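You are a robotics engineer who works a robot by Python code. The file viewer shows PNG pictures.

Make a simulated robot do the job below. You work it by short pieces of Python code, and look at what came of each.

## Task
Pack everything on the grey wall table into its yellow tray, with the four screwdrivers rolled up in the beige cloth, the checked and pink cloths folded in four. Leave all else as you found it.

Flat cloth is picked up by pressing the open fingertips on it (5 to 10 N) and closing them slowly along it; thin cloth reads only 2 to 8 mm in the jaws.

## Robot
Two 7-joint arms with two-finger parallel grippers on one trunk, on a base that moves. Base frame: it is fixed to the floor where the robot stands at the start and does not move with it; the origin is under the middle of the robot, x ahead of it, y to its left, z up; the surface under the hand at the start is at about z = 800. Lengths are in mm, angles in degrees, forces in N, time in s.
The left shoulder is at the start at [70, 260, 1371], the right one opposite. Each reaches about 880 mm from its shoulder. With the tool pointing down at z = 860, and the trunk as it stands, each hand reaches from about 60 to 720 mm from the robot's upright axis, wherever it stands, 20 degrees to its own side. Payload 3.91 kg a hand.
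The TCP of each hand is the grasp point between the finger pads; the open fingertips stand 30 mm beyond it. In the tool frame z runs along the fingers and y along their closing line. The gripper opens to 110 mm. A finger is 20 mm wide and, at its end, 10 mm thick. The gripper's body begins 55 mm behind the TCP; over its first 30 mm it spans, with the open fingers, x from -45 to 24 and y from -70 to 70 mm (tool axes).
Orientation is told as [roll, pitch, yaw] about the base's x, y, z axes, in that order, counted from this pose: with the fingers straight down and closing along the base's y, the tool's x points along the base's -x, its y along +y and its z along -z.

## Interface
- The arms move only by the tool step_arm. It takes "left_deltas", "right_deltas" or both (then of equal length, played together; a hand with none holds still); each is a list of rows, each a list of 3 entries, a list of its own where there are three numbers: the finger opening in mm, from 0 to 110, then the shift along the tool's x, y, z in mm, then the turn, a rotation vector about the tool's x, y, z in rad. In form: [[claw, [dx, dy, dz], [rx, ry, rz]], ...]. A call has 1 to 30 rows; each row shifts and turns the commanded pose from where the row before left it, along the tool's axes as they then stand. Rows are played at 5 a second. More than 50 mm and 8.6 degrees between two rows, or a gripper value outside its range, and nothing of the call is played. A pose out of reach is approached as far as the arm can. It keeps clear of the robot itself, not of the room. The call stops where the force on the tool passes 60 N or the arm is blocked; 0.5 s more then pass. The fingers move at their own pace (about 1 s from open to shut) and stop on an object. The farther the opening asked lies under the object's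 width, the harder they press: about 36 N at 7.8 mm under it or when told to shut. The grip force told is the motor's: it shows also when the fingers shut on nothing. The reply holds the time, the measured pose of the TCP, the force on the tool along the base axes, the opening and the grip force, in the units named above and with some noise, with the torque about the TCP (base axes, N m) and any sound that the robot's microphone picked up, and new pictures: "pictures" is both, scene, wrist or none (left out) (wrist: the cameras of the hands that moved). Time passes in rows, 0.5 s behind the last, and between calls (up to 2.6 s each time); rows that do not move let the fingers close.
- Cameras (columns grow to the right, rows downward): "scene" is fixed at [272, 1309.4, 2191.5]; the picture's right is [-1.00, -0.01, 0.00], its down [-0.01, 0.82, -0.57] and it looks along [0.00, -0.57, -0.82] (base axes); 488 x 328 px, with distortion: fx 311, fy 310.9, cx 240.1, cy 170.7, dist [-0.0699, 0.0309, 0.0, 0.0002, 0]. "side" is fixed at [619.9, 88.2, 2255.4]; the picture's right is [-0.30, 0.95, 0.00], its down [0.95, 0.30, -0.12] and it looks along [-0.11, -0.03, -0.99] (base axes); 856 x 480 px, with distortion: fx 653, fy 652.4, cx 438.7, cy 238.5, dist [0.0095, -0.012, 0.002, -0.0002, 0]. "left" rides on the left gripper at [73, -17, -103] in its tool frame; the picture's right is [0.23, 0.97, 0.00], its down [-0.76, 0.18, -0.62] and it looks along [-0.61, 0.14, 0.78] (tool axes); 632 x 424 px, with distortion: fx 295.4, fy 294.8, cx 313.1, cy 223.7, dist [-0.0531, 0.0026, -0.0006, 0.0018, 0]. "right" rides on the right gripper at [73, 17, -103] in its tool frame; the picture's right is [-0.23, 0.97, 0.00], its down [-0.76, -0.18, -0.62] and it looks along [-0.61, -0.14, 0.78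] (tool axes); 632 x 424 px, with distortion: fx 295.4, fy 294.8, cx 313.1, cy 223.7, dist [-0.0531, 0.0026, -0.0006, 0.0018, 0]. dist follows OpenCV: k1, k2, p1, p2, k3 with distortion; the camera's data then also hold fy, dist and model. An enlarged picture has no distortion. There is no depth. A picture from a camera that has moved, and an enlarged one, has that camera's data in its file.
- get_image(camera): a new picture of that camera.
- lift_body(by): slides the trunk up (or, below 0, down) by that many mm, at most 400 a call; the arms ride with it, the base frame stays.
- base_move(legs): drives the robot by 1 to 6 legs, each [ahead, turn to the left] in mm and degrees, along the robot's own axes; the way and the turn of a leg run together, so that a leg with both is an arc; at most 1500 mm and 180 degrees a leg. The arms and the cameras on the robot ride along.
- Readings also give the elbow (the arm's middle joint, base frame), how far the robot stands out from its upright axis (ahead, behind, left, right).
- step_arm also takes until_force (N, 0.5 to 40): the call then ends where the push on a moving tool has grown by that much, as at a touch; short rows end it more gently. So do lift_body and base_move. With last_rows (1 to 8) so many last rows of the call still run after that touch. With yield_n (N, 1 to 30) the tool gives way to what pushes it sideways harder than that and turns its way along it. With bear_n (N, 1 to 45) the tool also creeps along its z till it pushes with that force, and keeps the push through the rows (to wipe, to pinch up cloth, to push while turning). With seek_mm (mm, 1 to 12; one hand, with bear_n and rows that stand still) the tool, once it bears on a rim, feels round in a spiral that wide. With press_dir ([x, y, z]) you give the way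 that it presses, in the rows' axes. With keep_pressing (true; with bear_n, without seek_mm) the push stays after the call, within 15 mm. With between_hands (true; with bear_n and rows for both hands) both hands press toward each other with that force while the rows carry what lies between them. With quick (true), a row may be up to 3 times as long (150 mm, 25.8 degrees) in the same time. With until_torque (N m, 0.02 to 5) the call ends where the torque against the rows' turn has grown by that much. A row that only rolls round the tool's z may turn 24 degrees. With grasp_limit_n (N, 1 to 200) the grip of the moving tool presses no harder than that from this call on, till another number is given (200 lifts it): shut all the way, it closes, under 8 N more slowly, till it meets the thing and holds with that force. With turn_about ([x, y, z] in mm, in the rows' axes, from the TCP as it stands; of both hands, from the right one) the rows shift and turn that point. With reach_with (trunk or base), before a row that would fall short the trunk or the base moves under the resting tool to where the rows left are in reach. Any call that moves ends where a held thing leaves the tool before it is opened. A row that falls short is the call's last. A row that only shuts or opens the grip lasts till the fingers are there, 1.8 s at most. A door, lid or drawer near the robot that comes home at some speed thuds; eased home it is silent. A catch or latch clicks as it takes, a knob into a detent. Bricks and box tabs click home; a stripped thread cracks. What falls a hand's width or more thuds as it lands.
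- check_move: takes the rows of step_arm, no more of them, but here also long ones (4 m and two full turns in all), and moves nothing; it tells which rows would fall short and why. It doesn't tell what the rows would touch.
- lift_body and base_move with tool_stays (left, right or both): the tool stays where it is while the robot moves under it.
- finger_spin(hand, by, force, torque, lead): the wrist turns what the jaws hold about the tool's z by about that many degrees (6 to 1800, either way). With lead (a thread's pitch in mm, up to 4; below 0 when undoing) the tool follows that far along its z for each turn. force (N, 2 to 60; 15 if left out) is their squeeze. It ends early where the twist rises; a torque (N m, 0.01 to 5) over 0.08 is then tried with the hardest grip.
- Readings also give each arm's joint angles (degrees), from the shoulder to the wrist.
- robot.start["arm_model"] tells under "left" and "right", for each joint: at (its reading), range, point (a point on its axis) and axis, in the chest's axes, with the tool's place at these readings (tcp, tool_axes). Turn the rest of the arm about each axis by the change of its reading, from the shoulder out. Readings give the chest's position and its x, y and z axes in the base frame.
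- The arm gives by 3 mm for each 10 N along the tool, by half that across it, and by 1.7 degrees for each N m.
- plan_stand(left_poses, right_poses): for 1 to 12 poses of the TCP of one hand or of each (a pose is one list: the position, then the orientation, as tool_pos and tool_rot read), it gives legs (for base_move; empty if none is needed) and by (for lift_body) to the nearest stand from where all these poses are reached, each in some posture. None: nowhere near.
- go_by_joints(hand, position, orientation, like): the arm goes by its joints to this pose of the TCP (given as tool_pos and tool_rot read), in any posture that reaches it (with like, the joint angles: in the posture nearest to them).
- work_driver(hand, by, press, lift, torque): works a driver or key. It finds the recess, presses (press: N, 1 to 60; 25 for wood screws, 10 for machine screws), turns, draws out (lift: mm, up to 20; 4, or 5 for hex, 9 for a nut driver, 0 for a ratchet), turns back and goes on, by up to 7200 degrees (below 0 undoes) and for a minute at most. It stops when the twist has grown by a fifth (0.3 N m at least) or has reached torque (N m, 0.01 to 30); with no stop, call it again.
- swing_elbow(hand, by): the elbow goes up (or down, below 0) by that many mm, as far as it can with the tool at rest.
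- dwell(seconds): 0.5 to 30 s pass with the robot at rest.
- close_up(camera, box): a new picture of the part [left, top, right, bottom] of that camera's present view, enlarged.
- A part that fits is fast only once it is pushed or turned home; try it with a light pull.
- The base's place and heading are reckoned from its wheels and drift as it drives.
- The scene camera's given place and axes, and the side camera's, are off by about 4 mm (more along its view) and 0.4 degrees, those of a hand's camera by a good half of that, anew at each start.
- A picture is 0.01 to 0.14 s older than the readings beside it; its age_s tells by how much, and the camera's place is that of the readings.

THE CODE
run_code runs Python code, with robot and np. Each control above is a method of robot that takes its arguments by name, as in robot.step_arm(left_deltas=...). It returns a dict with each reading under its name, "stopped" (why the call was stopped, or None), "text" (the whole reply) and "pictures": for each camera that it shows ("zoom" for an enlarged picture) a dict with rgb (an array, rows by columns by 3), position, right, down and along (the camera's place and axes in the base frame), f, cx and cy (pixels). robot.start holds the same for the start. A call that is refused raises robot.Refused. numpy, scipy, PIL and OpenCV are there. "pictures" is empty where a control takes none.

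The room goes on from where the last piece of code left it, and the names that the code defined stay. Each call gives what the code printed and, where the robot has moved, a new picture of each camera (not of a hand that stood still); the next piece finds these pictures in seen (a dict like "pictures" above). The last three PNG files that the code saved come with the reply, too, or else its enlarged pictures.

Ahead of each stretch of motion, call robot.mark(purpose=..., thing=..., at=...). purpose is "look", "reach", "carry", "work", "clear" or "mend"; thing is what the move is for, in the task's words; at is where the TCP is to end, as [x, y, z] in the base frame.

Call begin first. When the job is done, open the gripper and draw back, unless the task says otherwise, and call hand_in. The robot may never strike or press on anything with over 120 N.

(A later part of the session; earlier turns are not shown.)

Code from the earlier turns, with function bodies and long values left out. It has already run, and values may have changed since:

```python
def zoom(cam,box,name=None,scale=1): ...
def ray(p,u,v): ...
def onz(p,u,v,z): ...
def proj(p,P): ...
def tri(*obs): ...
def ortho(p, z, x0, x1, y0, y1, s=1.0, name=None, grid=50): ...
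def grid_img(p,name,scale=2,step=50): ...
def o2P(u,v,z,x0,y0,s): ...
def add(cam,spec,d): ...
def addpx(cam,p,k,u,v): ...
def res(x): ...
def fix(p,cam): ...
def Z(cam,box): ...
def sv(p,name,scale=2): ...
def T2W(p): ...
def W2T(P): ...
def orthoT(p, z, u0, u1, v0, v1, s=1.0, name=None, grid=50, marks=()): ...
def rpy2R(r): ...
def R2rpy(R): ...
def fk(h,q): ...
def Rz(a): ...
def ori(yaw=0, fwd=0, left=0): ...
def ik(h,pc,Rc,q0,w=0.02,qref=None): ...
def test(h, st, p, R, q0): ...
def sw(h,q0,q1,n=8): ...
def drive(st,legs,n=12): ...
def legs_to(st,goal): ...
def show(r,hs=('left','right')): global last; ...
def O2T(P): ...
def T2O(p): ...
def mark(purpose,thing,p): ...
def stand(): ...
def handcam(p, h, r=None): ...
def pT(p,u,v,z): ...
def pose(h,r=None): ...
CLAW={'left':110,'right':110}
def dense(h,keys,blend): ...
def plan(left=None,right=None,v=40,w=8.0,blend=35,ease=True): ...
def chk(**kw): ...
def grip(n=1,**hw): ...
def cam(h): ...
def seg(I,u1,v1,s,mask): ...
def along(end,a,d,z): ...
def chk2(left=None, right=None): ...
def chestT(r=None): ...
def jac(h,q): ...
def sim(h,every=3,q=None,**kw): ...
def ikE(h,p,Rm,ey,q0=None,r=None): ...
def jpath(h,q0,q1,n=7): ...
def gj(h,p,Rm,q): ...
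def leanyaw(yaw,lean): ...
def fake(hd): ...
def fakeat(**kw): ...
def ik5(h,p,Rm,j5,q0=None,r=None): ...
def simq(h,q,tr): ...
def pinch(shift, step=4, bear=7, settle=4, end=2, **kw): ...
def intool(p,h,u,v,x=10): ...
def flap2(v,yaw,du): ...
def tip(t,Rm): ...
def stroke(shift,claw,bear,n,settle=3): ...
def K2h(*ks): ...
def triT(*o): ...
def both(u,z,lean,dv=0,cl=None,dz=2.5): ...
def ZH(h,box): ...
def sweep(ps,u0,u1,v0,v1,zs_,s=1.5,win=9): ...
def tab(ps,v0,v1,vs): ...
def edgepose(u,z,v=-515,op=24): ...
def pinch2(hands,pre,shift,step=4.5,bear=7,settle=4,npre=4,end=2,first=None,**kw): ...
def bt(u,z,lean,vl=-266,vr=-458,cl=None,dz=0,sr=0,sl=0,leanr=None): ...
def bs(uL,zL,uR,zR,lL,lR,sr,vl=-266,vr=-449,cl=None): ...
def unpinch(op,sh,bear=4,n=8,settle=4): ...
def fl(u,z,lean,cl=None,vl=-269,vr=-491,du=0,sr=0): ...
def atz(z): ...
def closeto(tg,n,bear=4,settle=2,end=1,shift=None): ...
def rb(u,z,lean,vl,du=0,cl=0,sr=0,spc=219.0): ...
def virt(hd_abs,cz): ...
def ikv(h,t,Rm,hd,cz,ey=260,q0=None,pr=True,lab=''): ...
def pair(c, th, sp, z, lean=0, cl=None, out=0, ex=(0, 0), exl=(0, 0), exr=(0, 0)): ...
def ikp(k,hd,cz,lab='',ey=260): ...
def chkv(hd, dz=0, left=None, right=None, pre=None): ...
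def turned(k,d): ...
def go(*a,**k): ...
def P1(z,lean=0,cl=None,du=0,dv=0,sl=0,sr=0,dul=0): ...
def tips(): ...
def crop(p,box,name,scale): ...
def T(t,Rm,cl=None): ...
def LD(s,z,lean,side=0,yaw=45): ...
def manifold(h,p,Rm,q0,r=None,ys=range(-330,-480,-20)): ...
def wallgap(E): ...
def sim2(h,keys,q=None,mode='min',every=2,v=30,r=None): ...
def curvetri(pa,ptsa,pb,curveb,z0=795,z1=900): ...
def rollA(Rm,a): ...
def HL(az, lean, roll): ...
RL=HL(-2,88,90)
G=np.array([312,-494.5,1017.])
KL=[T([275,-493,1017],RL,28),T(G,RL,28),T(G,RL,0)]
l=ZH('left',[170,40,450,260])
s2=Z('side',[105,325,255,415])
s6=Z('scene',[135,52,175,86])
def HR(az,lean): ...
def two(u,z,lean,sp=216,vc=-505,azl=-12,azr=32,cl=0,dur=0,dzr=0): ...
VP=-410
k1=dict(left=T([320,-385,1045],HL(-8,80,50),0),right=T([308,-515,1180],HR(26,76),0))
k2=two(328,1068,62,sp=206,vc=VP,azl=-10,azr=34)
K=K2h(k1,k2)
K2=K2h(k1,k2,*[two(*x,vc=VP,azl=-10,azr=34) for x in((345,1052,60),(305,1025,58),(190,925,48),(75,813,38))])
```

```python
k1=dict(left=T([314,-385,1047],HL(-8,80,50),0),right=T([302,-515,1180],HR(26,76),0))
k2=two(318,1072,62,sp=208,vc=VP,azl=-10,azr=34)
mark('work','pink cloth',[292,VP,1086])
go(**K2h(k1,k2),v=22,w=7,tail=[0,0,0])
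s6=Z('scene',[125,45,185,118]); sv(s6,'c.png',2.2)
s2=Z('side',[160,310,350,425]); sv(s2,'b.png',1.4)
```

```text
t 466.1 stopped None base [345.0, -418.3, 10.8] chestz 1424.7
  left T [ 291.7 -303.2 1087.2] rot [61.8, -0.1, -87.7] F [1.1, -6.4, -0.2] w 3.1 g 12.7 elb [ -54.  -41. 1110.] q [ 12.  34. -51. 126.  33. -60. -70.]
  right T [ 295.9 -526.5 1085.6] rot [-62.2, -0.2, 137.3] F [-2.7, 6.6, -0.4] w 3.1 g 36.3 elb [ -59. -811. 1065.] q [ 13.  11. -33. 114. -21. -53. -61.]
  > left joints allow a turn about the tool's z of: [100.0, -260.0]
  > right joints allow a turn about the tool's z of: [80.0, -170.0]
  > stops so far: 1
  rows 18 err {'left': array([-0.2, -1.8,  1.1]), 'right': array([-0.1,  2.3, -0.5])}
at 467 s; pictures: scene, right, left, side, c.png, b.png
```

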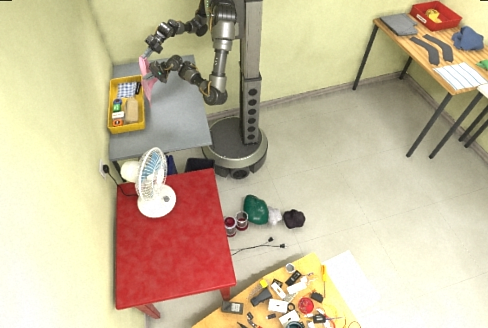

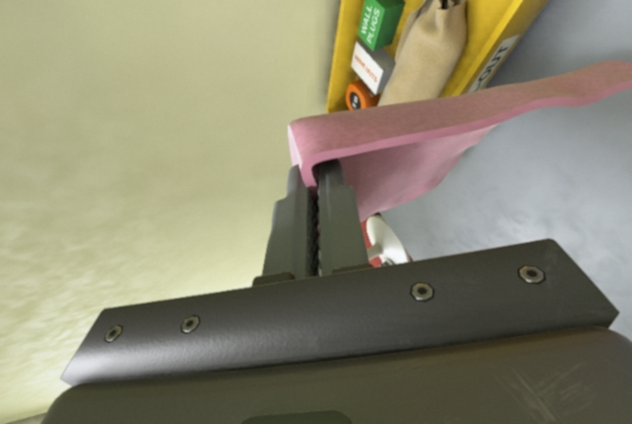

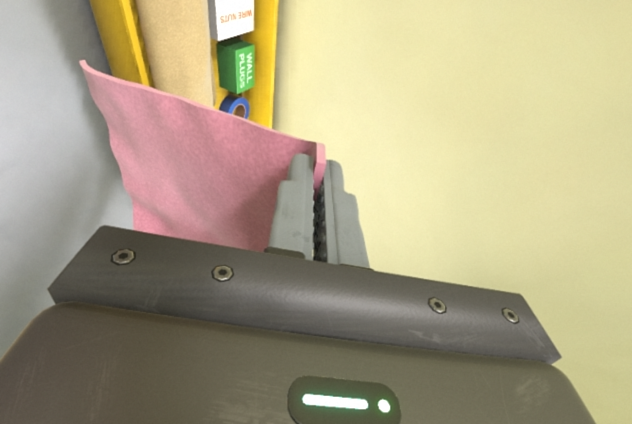

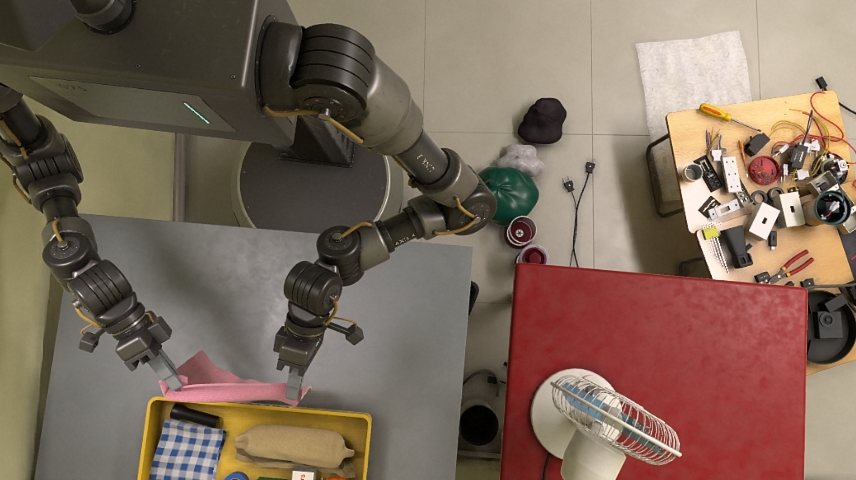

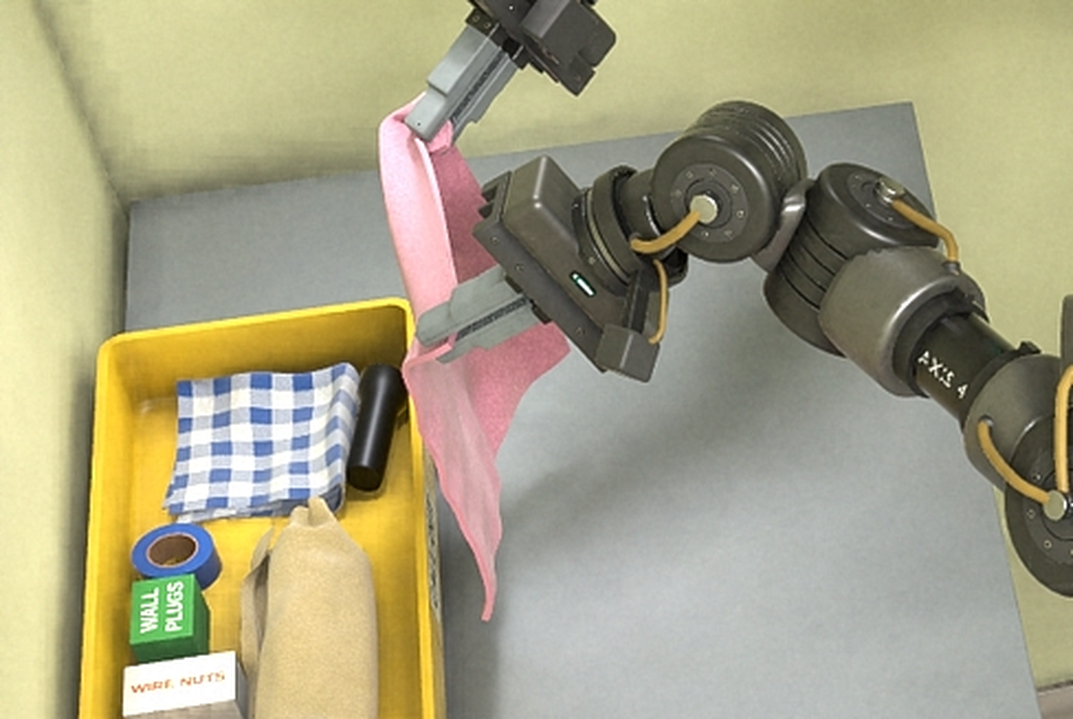

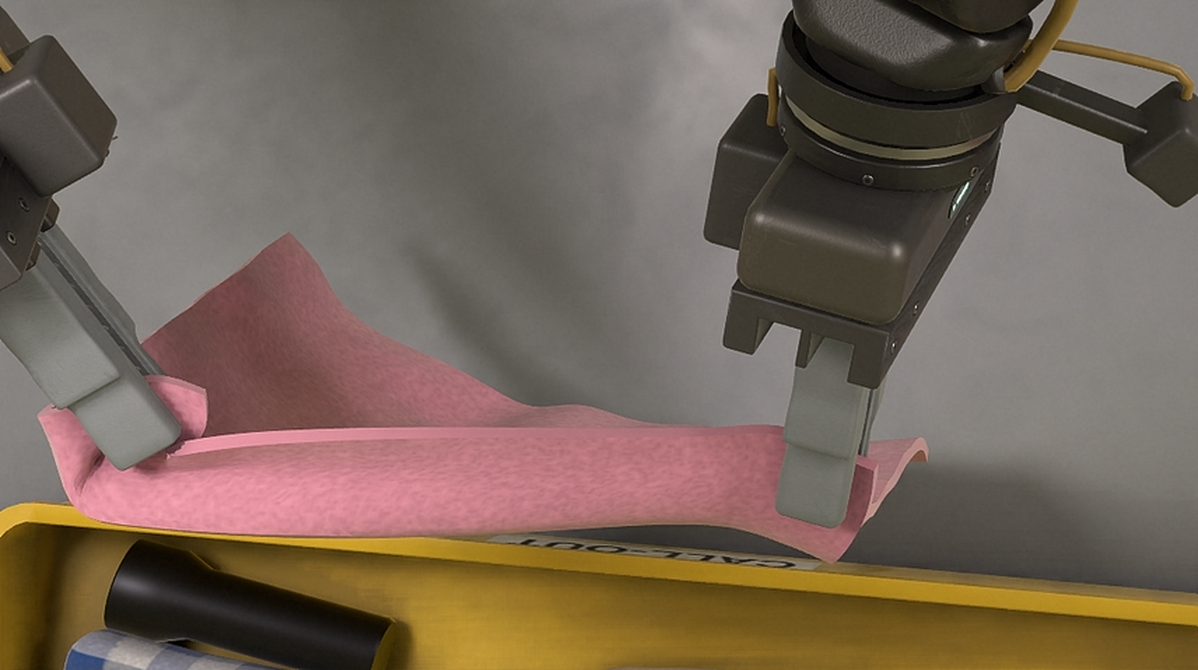

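```python
s6=Z('scene',[125,45,185,118]); sv(s6,'c.png',2.2)
s2=Z('side',[160,310,350,425]); sv(s2,'b.png',1.4)
print(tips())
```

```text
[array([ 317.67795364, -307.94896847, 1073.02349865]), array([ 317.75082711, -511.42935407, 1071.60848603])]
at 468 s; pictures: c.png, b.png
```

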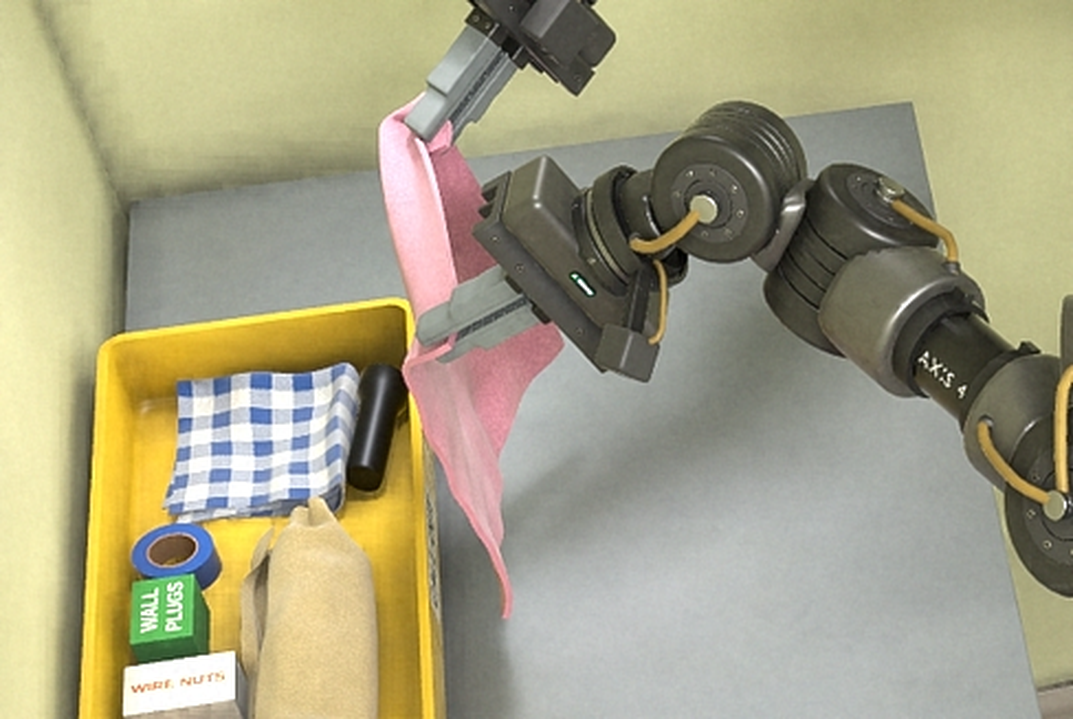

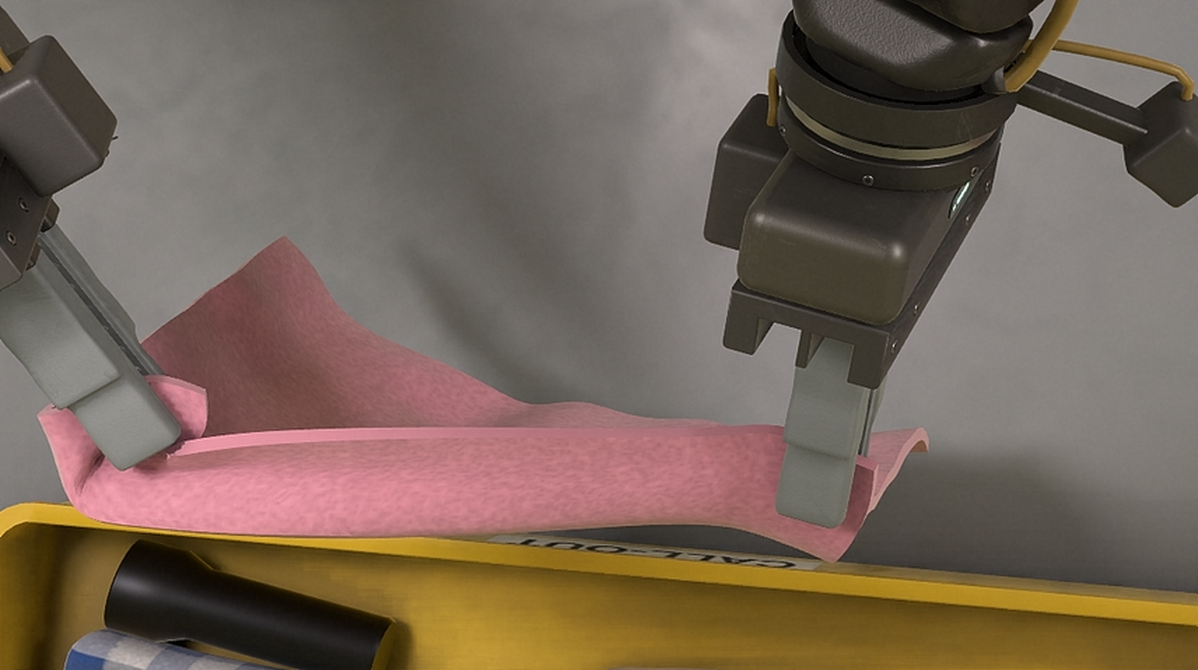

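```python
print('P3',triT((s6,506/2.2,617/2.2),(s2,925/1.4,450/1.4)))
print('P2',triT((s6,563/2.2,343/2.2),(s2,285/1.4,237/1.4)))
l=ZH('left',[40,20,340,270]);sv(l,'a.png',1.6)
r_=cam('right');sv(r_,'b.png',1.5)
```

```text
P3 (array([ 329. , -318.2,  846.8]), [1.1, 1.1])
P2 (array([ 271.4, -547.3,  878.2]), [0.3, 0.3])
at 468 s; pictures: a.png, b.png
```

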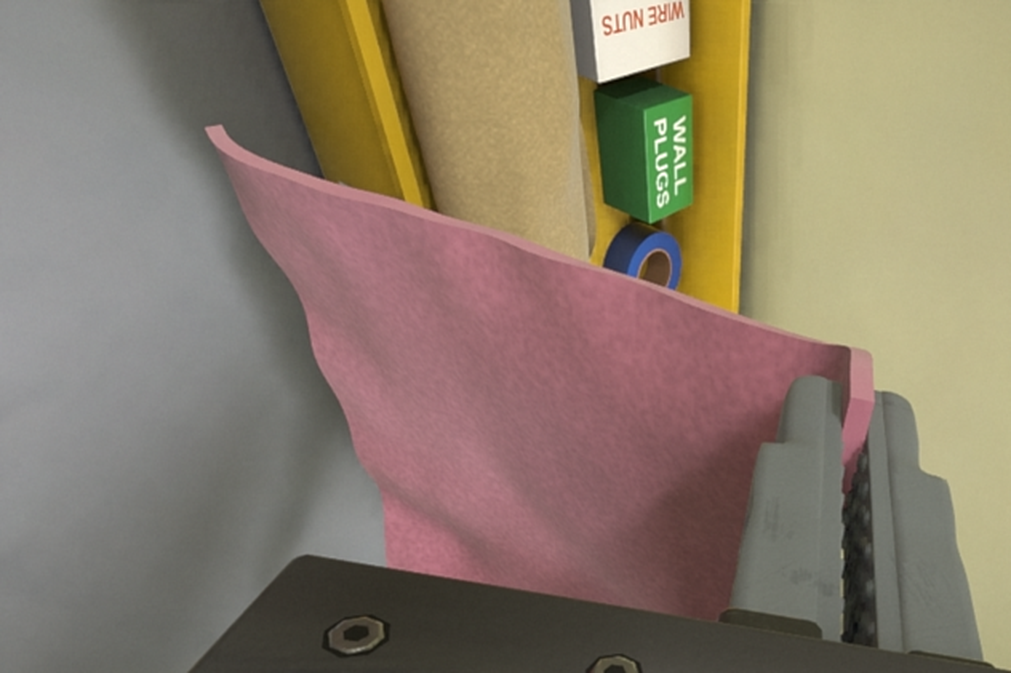

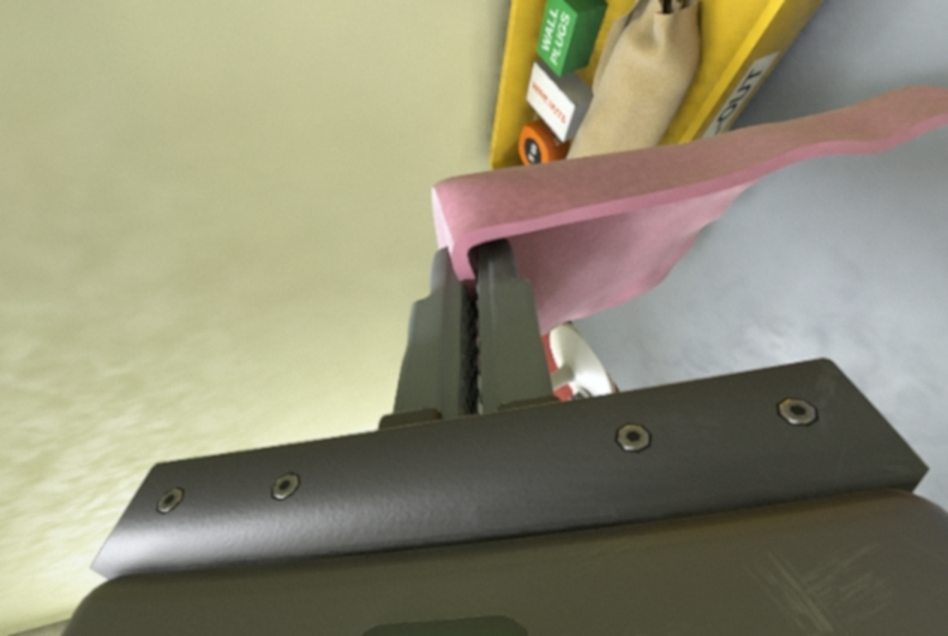

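```python
ks=[two(*x,vc=VP,azl=-10,azr=az_,sp=sp_) for x,az_,sp_ in(((343,1036,60),42,200),((300,1008,57),43,199),((245,972,53),43,199),((170,898,46),42,199),((92,820,40),40,200))]
K=K2h(*ks);vv=[16,14,16,20,20]
chk(**K,v=vv,blend=15);q=sim2('right',K['right'],every=3)
```

```text
rows 22
every row is in reach
0 [ 318. -511. 1072.] [ 13.  11. -33. 114. -21. -53. -61.] elb [ -59. -811. 1065.] gap 155 wr [ 120. -685. 1148.]
3 [ 307. -510. 1013.] [ 14.  14. -33. 106. -31. -45. -57.] elb [ -53. -831. 1071.] gap 135 wr [ 139. -706. 1122.]
6 [ 233. -509.  959.] [  4.  15. -37. 111. -23. -48. -65.] elb [-117. -836. 1058.] gap 138 wr [  69. -695. 1085.]
9 [ 167. -510.  894.] [ -5.  15. -42. 109.  -9. -49. -78.] elb [-174. -830. 1054.] gap 150 wr [ 1.000e+00 -6.750e+02  1.043e+03]
12 [ 102. -510.  830.] [-12.  14. -47. 103.   5. -44. -88.] elb [-222. -820. 1056.] gap 166 wr [ -65. -654. 1003.]
13 [  92. -510.  820.] [-12.  14. -48. 102.   7. -43. -89.] elb [-228. -818. 1056.] gap 168 wr [ -75. -651.  998.]
at 468 s; pictures: scene, side
```

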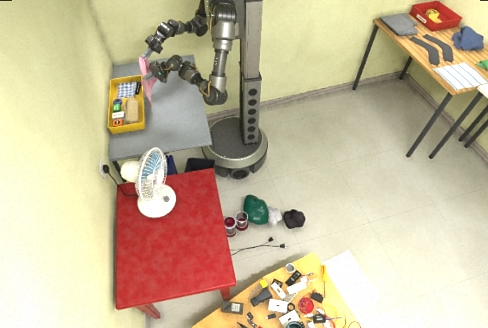

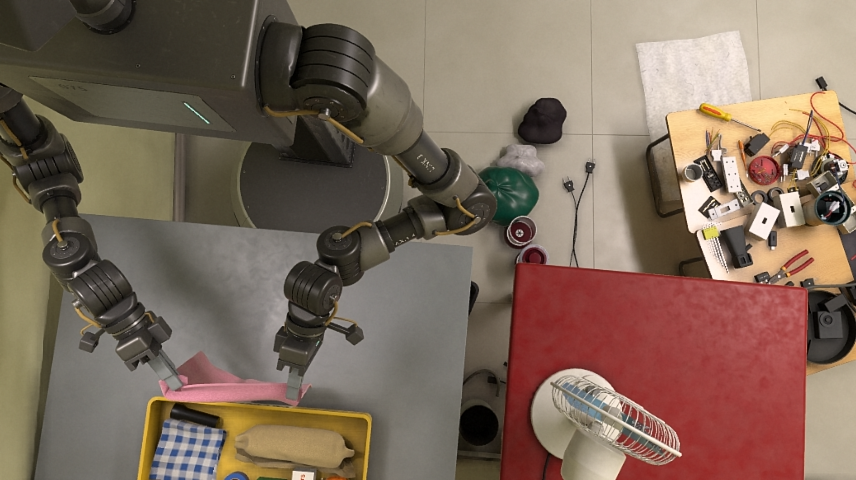

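```python
mark('work','pink cloth',[72,VP,843])
go(**K2h(*ks[:3]),v=vv[:3],blend=15)
s6=Z('scene',[130,55,190,120]); sv(s6,'c.png',2.2)
s2=Z('side',[160,290,350,415]); sv(s2,'b.png',1.4)
```

```text
t 470.7 stopped None base [345.0, -418.3, 10.8] chestz 1424.0
  left T [ 222.2 -305.6  989.7] rot [53.4, 0.2, -87.0] F [0.1, -2.6, 0.3] w 3.1 g 13.0 elb [-112.  -49. 1093.] q [  2.  33. -56. 121.  42. -54. -76.]
  right T [ 227.4 -527.   989.9] rot [-52.9, 0.1, 145.2] F [-1.0, 2.8, -0.5] w 3.1 g 35.7 elb [-106. -835. 1058.] q [  6.  15. -36. 111. -25. -49. -63.]
  > left joints allow a turn about the tool's z of: [100.0, -270.0]
  > right joints allow a turn about the tool's z of: [110.0, -160.0]
  > stops so far: 1
  rows 11 err {'left': array([ 0.7,  0.8, -0.4]), 'right': array([-0.1, -1.2, -0.2])}
at 471 s; pictures: scene, right, left, side, c.png, b.png
```

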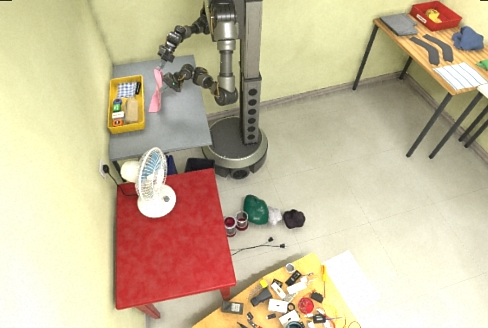

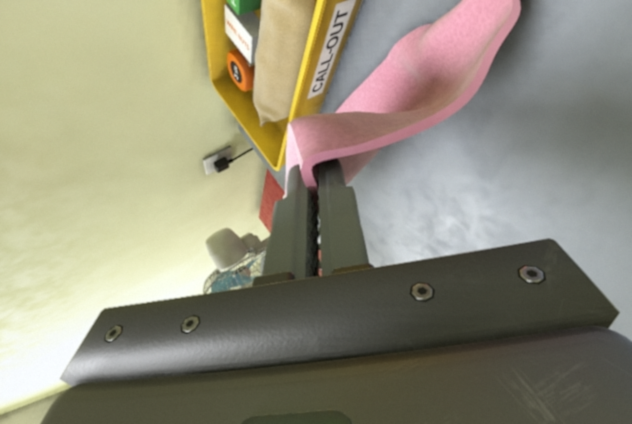

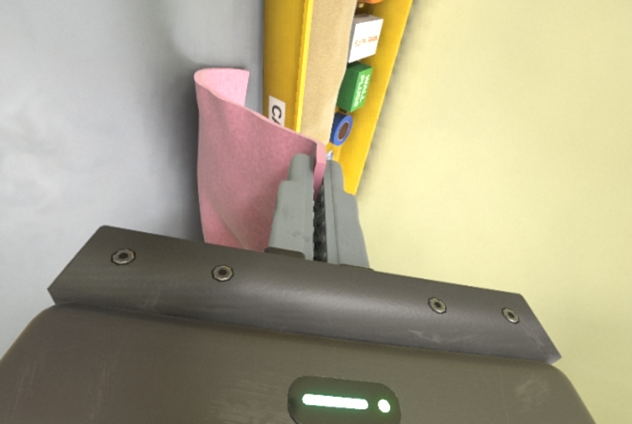

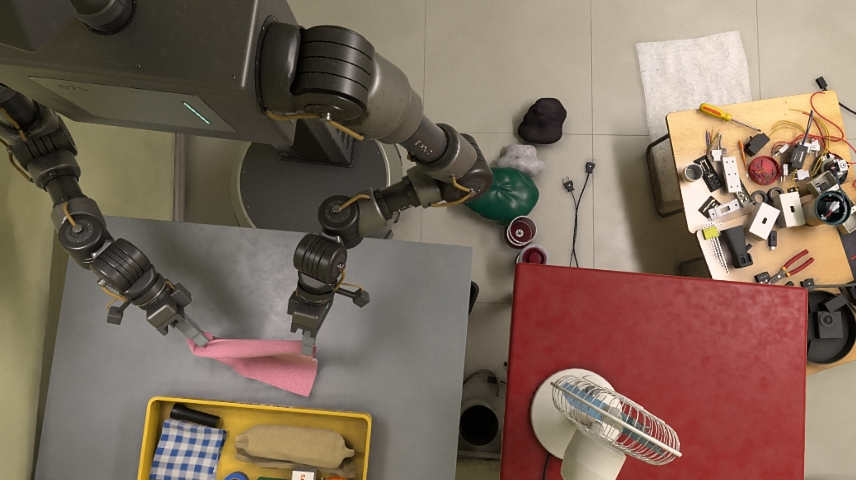

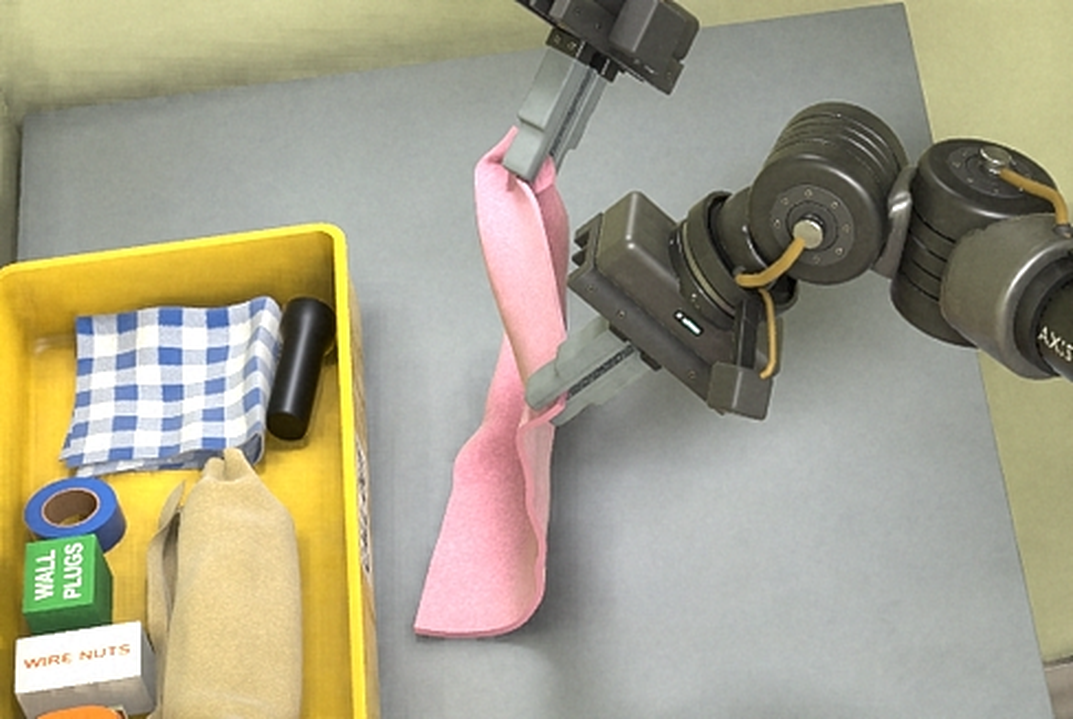

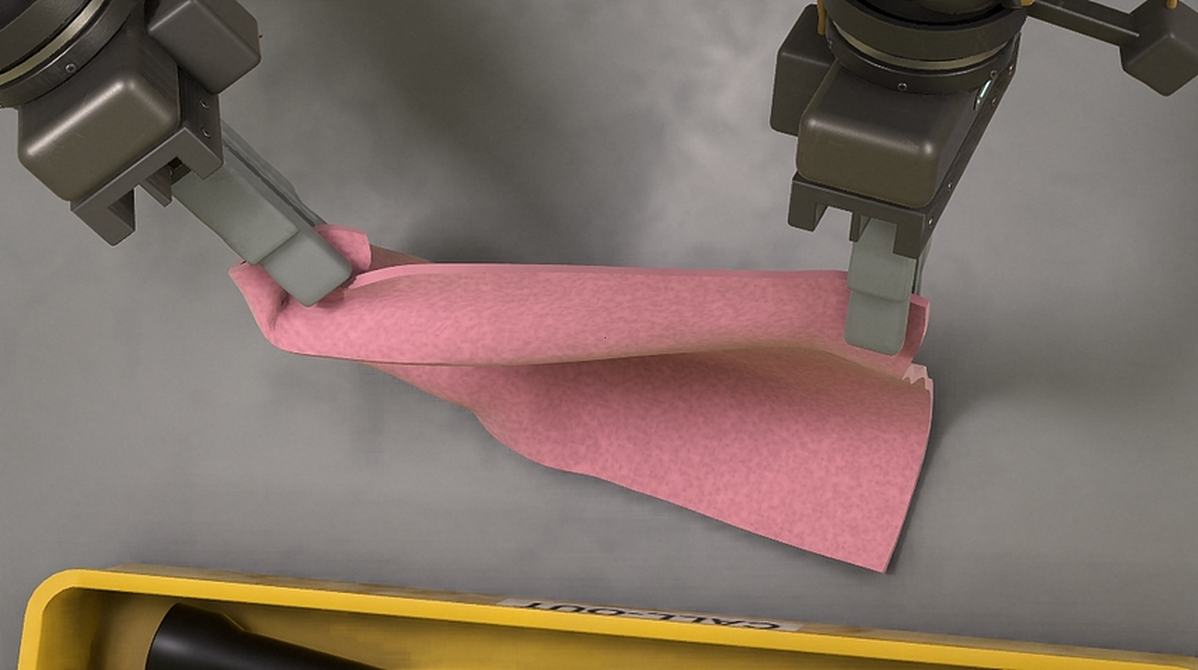

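```python
r_=ZH('right',[340,0,600,175]);sv(r_,'a.png',1.8)
l=ZH('left',[150,130,350,270]);sv(l,'b.png',1.4)
print(pT(s2,480/1.4,415/1.4,803),pT(s2,370/1.4,365/1.4,803),pT(s2,886/1.4,572/1.4,803))
```

```text
[ 308.  -500.5  803. ] [ 291.9 -547.6  803. ] [ 356.2 -329.1  803. ]
at 471 s; pictures: a.png, b.png
```

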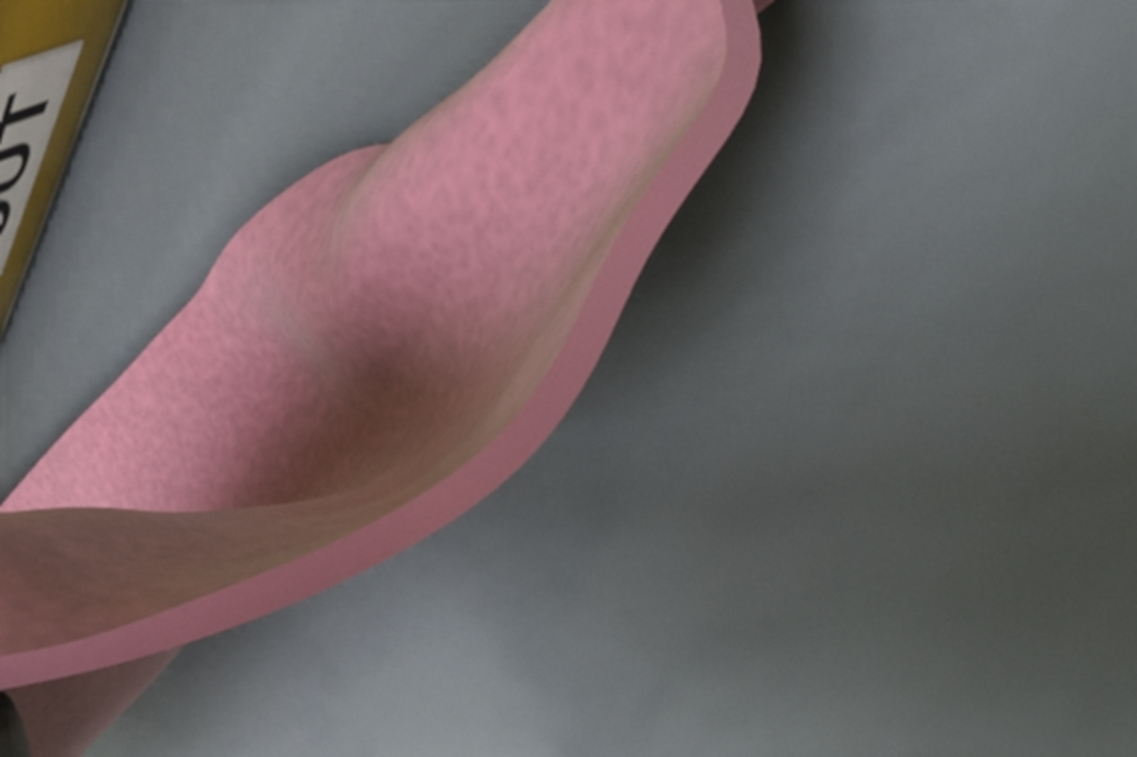

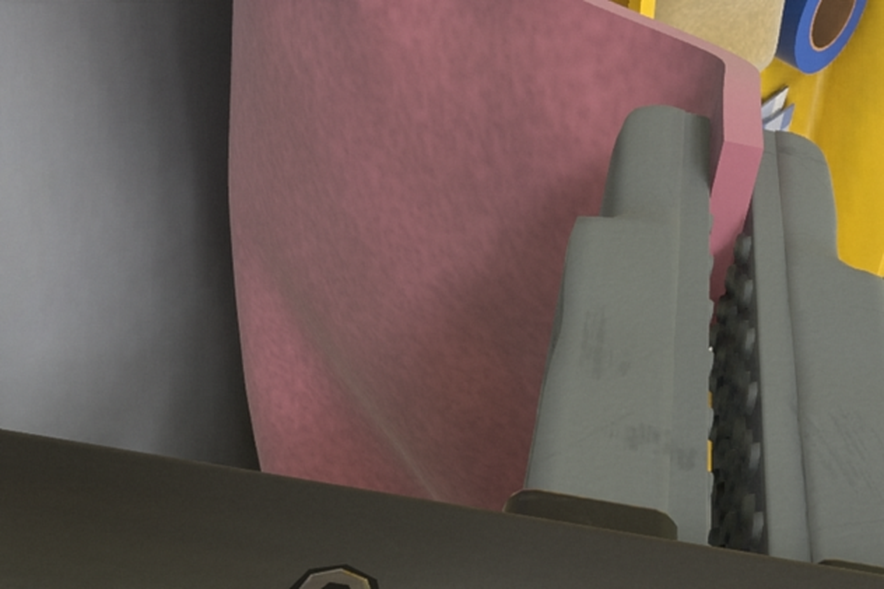

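```python
ks=[two(*x,vc=VP,azl=-10,azr=az_,sp=sp_) for x,az_,sp_ in(((205,950,50),46,198),((145,886,45),48,198),((82,821,40),48,198))]
K=K2h(*ks);vv=[16,20,20]
chk(**K,v=vv,blend=15);q=sim2('right',K['right'],every=4)
assert 'every row' in robot.check_move(**{h+'_deltas':r for h,r in plan(**K,v=vv,blend=15)[0].items()})['text']
go(**K,v=vv,blend=15,tail=[0])
s6=Z('scene',[135,65,205,120]); sv(s6,'c.png',2.2)
s2=Z('side',[170,235,370,400]); orthoT(s2,804,20,380,-620,-230,2.4,'b.png')
```

```text
rows 13
every row is in reach
0 [ 245. -511.  972.] [  6.  15. -36. 111. -25. -49. -63.] elb [-106. -835. 1059.] gap 137 wr [  80. -697. 1094.]
4 [ 168. -509.  910.] [ -2.  17. -40. 111. -20. -48. -71.] elb [-158. -846. 1056.] gap 133 wr [  21. -695. 1056.]
8 [  91. -509.  830.] [-10.  17. -46. 104.  -6. -44. -85.] elb [-213. -839. 1058.] gap 146 wr [ -53. -676. 1005.]
9 [  82. -509.  821.] [-11.  17. -46. 103.  -4. -43. -86.] elb [-218. -837. 1058.] gap 148 wr [ -61. -674.  999.]
t 474.1 stopped None base [345.0, -418.3, 10.8] chestz 1424.7
  left T [  61.3 -308.   844.7] rot [39.7, -0.3, -87.4] F [-0.1, -1.0, 0.4] w 3.1 g 12.1 elb [-208.  -56. 1093.] q [-13.  32. -63. 109.  45. -42. -71.]
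  right T [  68.3 -524.   844.4] rot [-40.0, 0.1, 150.4] F [-0.3, 1.4, -0.4] w 3.1 g 35.8 elb [-219. -837. 1059.] q [-11.  17. -47. 103.  -3. -43. -86.]
  > left joints allow a turn about the tool's z of: [110.0, -270.0]
  > right joints allow a turn about the tool's z of: [110.0, -150.0]
  > stops so far: 1
  rows 14 err {'left': array([-1.7, -0.3,  0.7]), 'right': array([-0.8, -0.7,  0.4])}
at 474 s; pictures: scene, right, left, side, c.png, b.png
```

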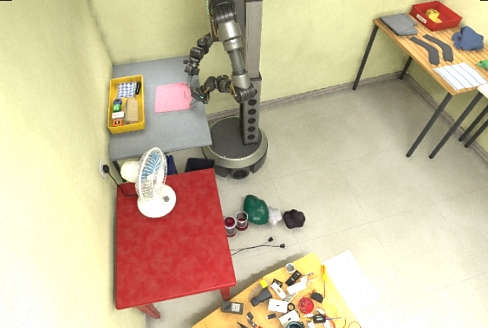

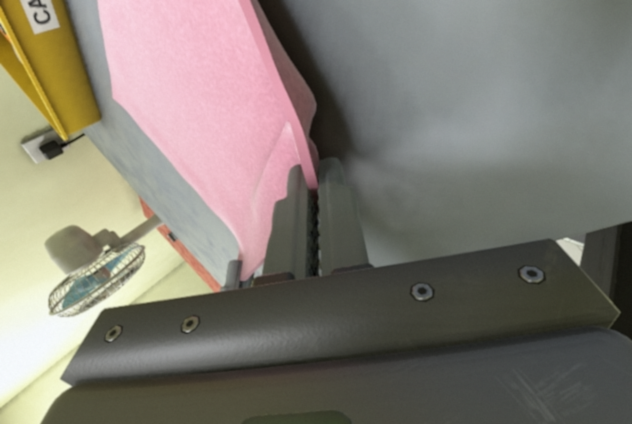

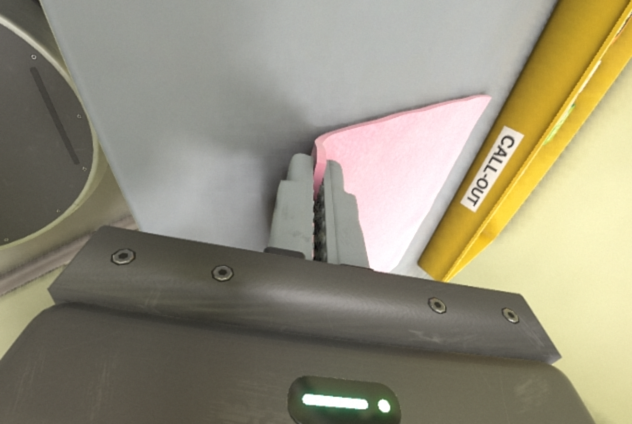

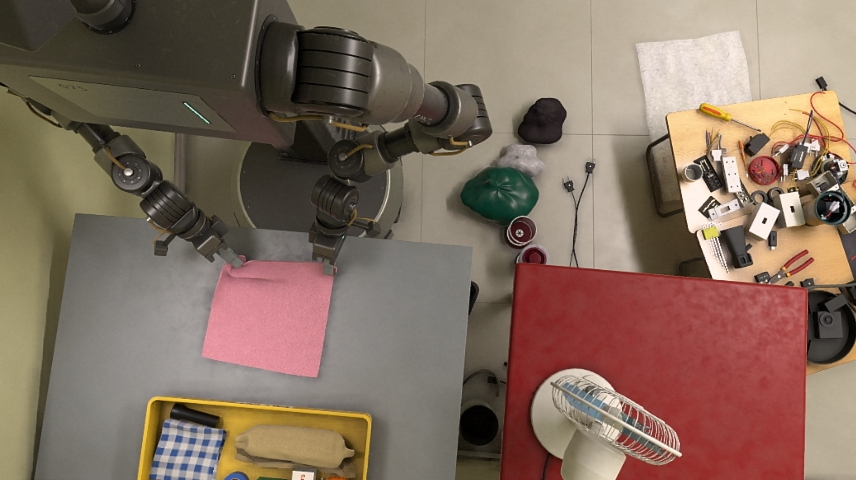

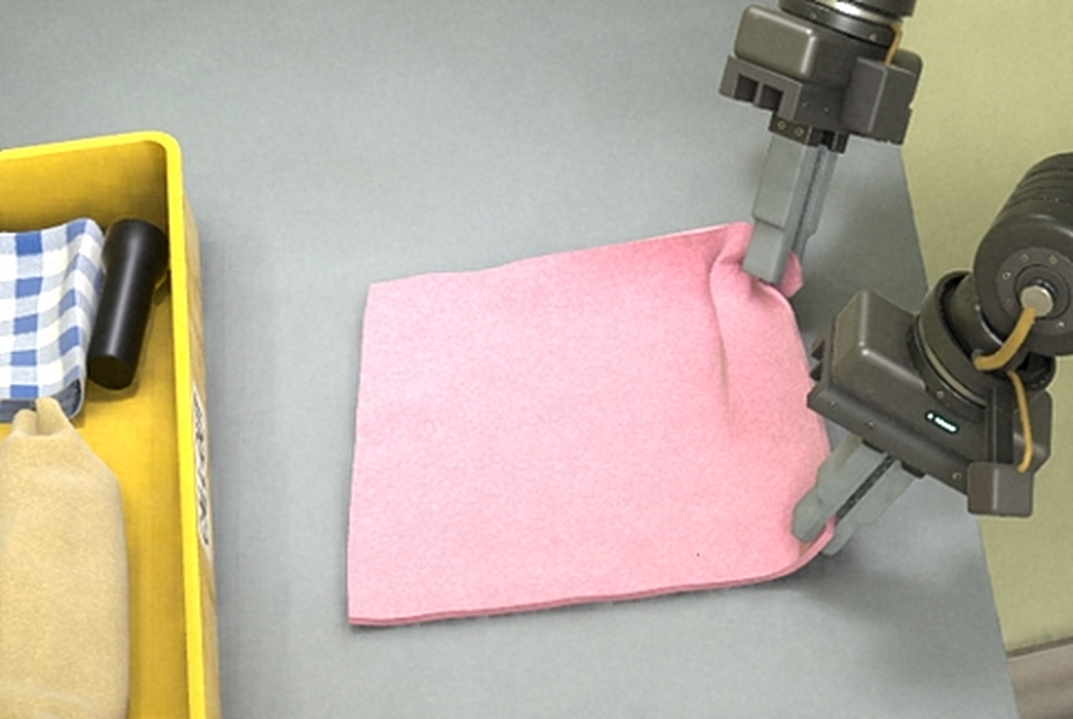

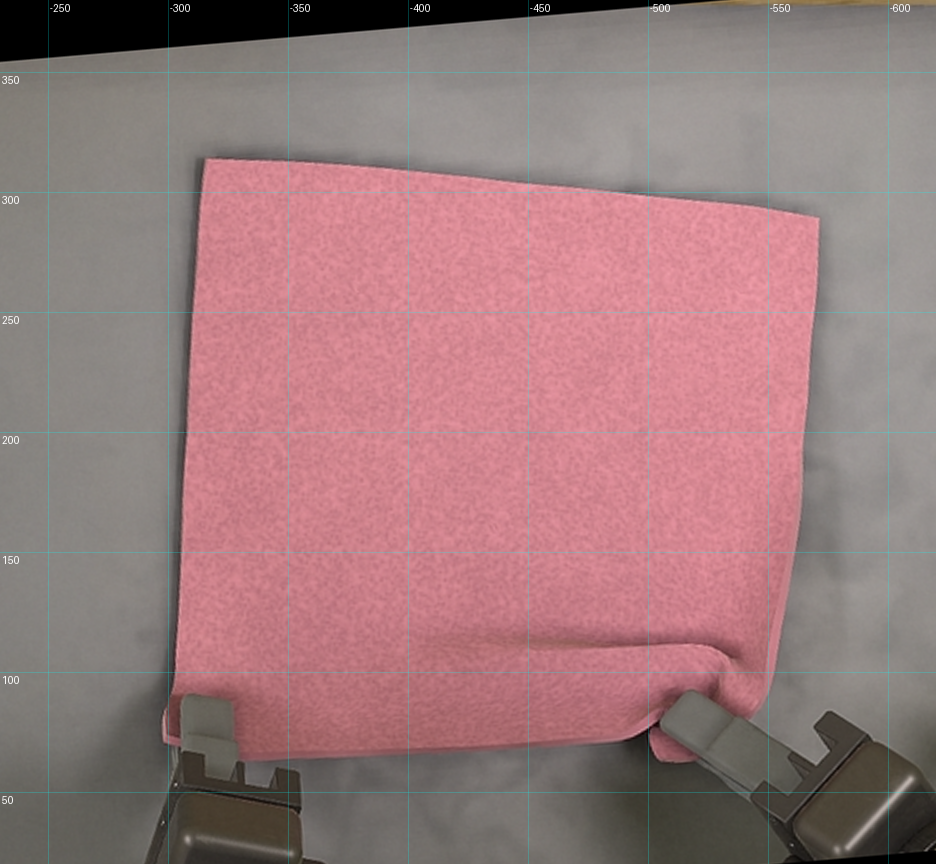

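```python
KL=[T([78,-311,816],HL(-10,40,0),16),T([52,-306,819],HL(-10,38,0),18),T([52,-306,832],HL(-10,34,0),20),T([60,-308,848],HL(-8,28,0),26)]
KR=[T([68,-509,817],HR(52,40),0),T([52,-522,815],HR(62,40),0),T([50,-525,816],HR(62,40),16),T([42,-550,834],HR(55,36),20)]
vv=[5,7,2,10]
chk(left=KL,right=KR,v=vv,blend=5);q=sim2('right',KR,every=2)
mark('clear','pink cloth',[45,-430,870])
go(left=KL,right=KR,v=vv,blend=5)
s6=Z('scene',[140,68,205,118]); sv(s6,'c.png',2.2)
s2=Z('side',[170,225,370,400]); orthoT(s2,804,0,360,-620,-230,2.4,'b.png')
```

```text
rows 17
every row is in reach
0 [  81. -510.  821.] [-11.  17. -47. 103.  -4. -43. -86.] elb [-220. -837. 1059.] gap 148 wr [ -63. -673. 1000.]
2 [  58. -517.  816.] [ -9.  21. -47. 103. -16. -39. -83.] elb [-206. -868. 1066.] gap 117 wr [ -51. -706.  999.]
4 [  45. -541.  827.] [-11.  25. -46. 108. -17. -44. -80.] elb [-216. -887. 1074.] gap 98 wr [ -59. -723. 1014.]
5 [  42. -550.  834.] [-12.  25. -45. 111. -15. -47. -80.] elb [-224. -890. 1076.] gap 97 wr [ -68. -724. 1022.]
t 478.2 stopped None base [345.0, -418.3, 10.8] chestz 1424.7
  left T [  46.3 -306.3  874.5] rot [27.9, 0.2, -85.2] F [-0.4, 0.3, 0.4] w 26.2 g 0.0 elb [-209.  -65. 1089.] q [-13.  30. -61. 119.  52. -62. -82.]
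  right T [  32.9 -564.4  858.6] rot [-35.9, 0.1, 158.0] F [-0.4, 0.3, -0.3] w 20.7 g 0.0 elb [-221. -891. 1076.] q [-12.  25. -46. 111. -15. -47. -79.]
  > left joints allow a turn about the tool's z of: [100.0, -240.0]
  > right joints allow a turn about the tool's z of: [170.0, -140.0]
  > stops so far: 1
  rows 17 err {'left': array([ 0.3, -0.2,  0. ]), 'right': array([1. , 0. , 0.3])}
at 478 s; pictures: scene, right, left, side, c.png, b.png
```

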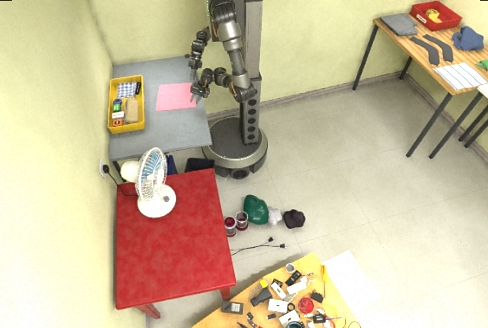

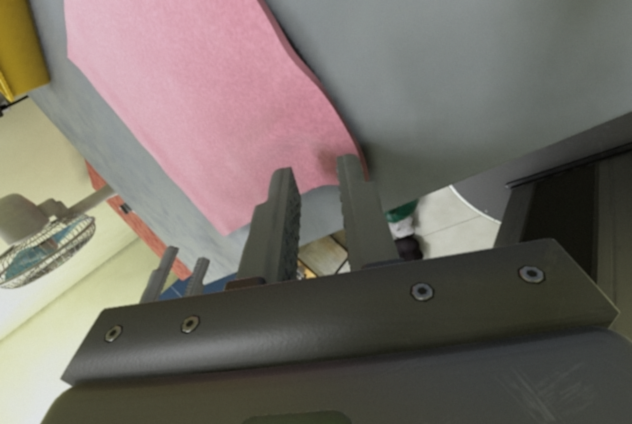

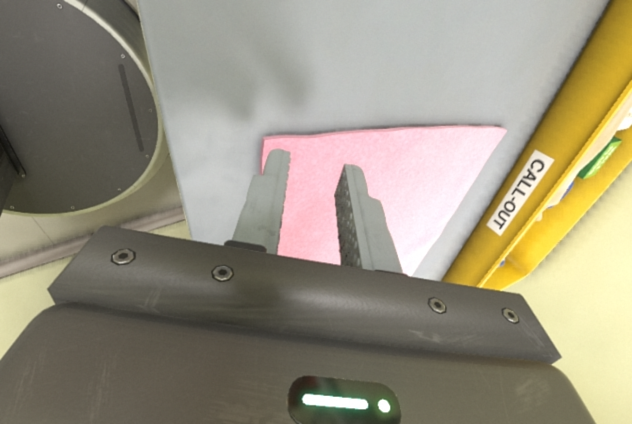

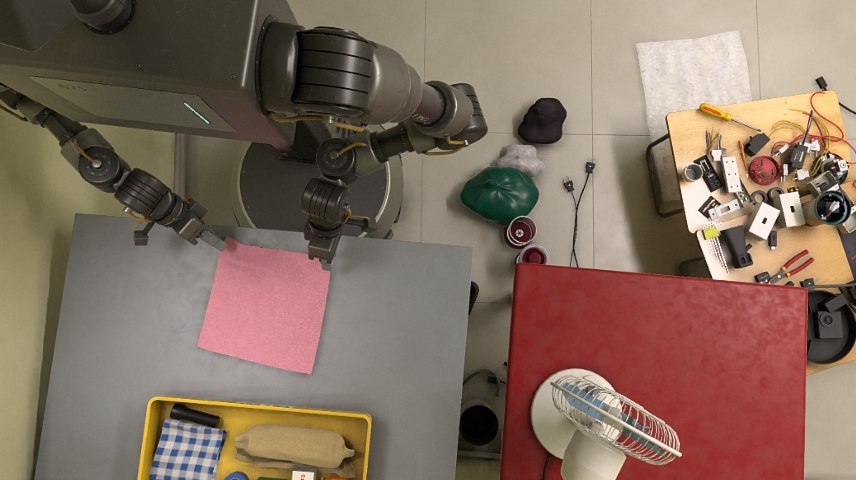

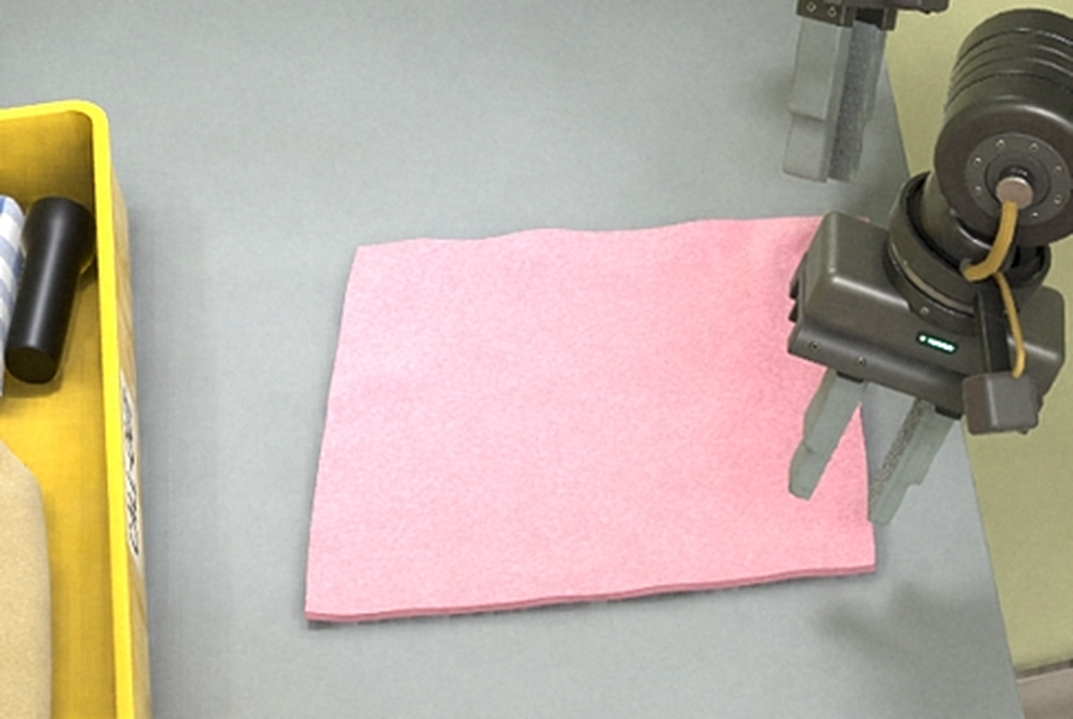

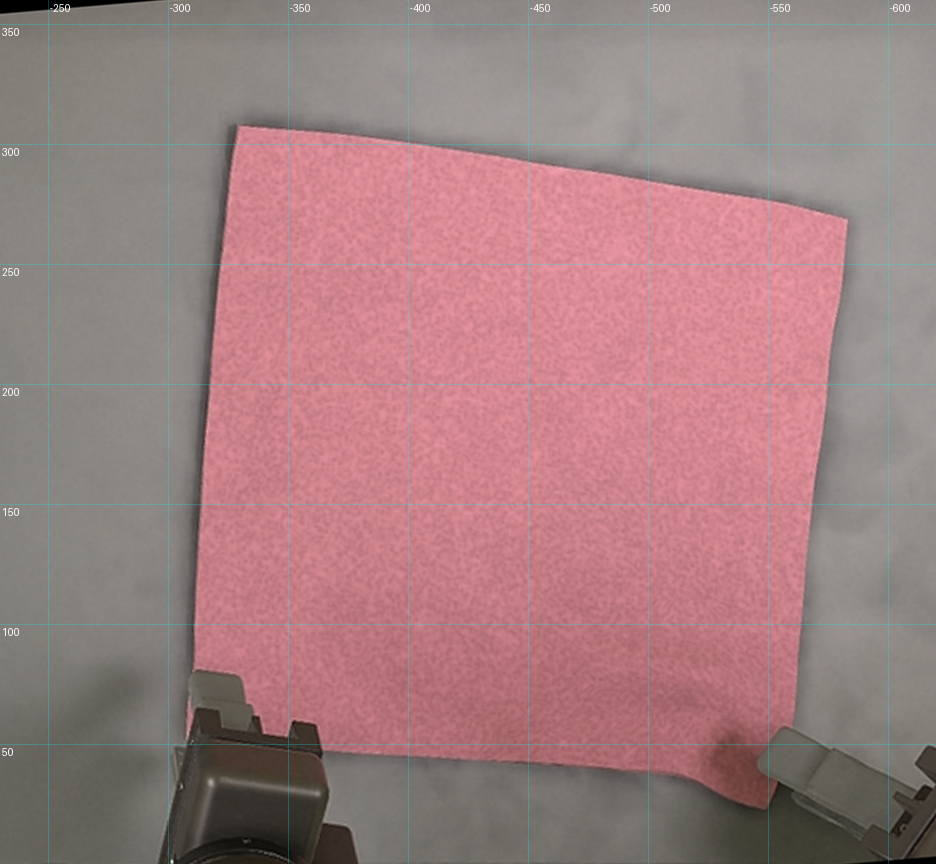

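```python
s3=Z('side',[180,225,280,365]); orthoT(s3,804,0,300,-620,-440,3.2,'a.png',grid=20)
r_=cam('right');sv(r_,'b.png',1.6)
print(triT((s2,*proj(s2,T2W(np.array([[24,-549,804.]])))[0]),(r_,368,179)))
print(pT(s6,875/2.2,567/2.2,804),pT(s6,306/2.2,612/2.2,804),pT(s6,358/2.2,246/2.2,804))
```

```text
(array([  22.6, -549.7,  802.5]), [1.4, 1.4])
[  51.4 -305.1  804. ] [ 307.2 -330.9  804. ] [ 268.2 -581.4  804. ]
at 478 s; pictures: a.png, b.png
```

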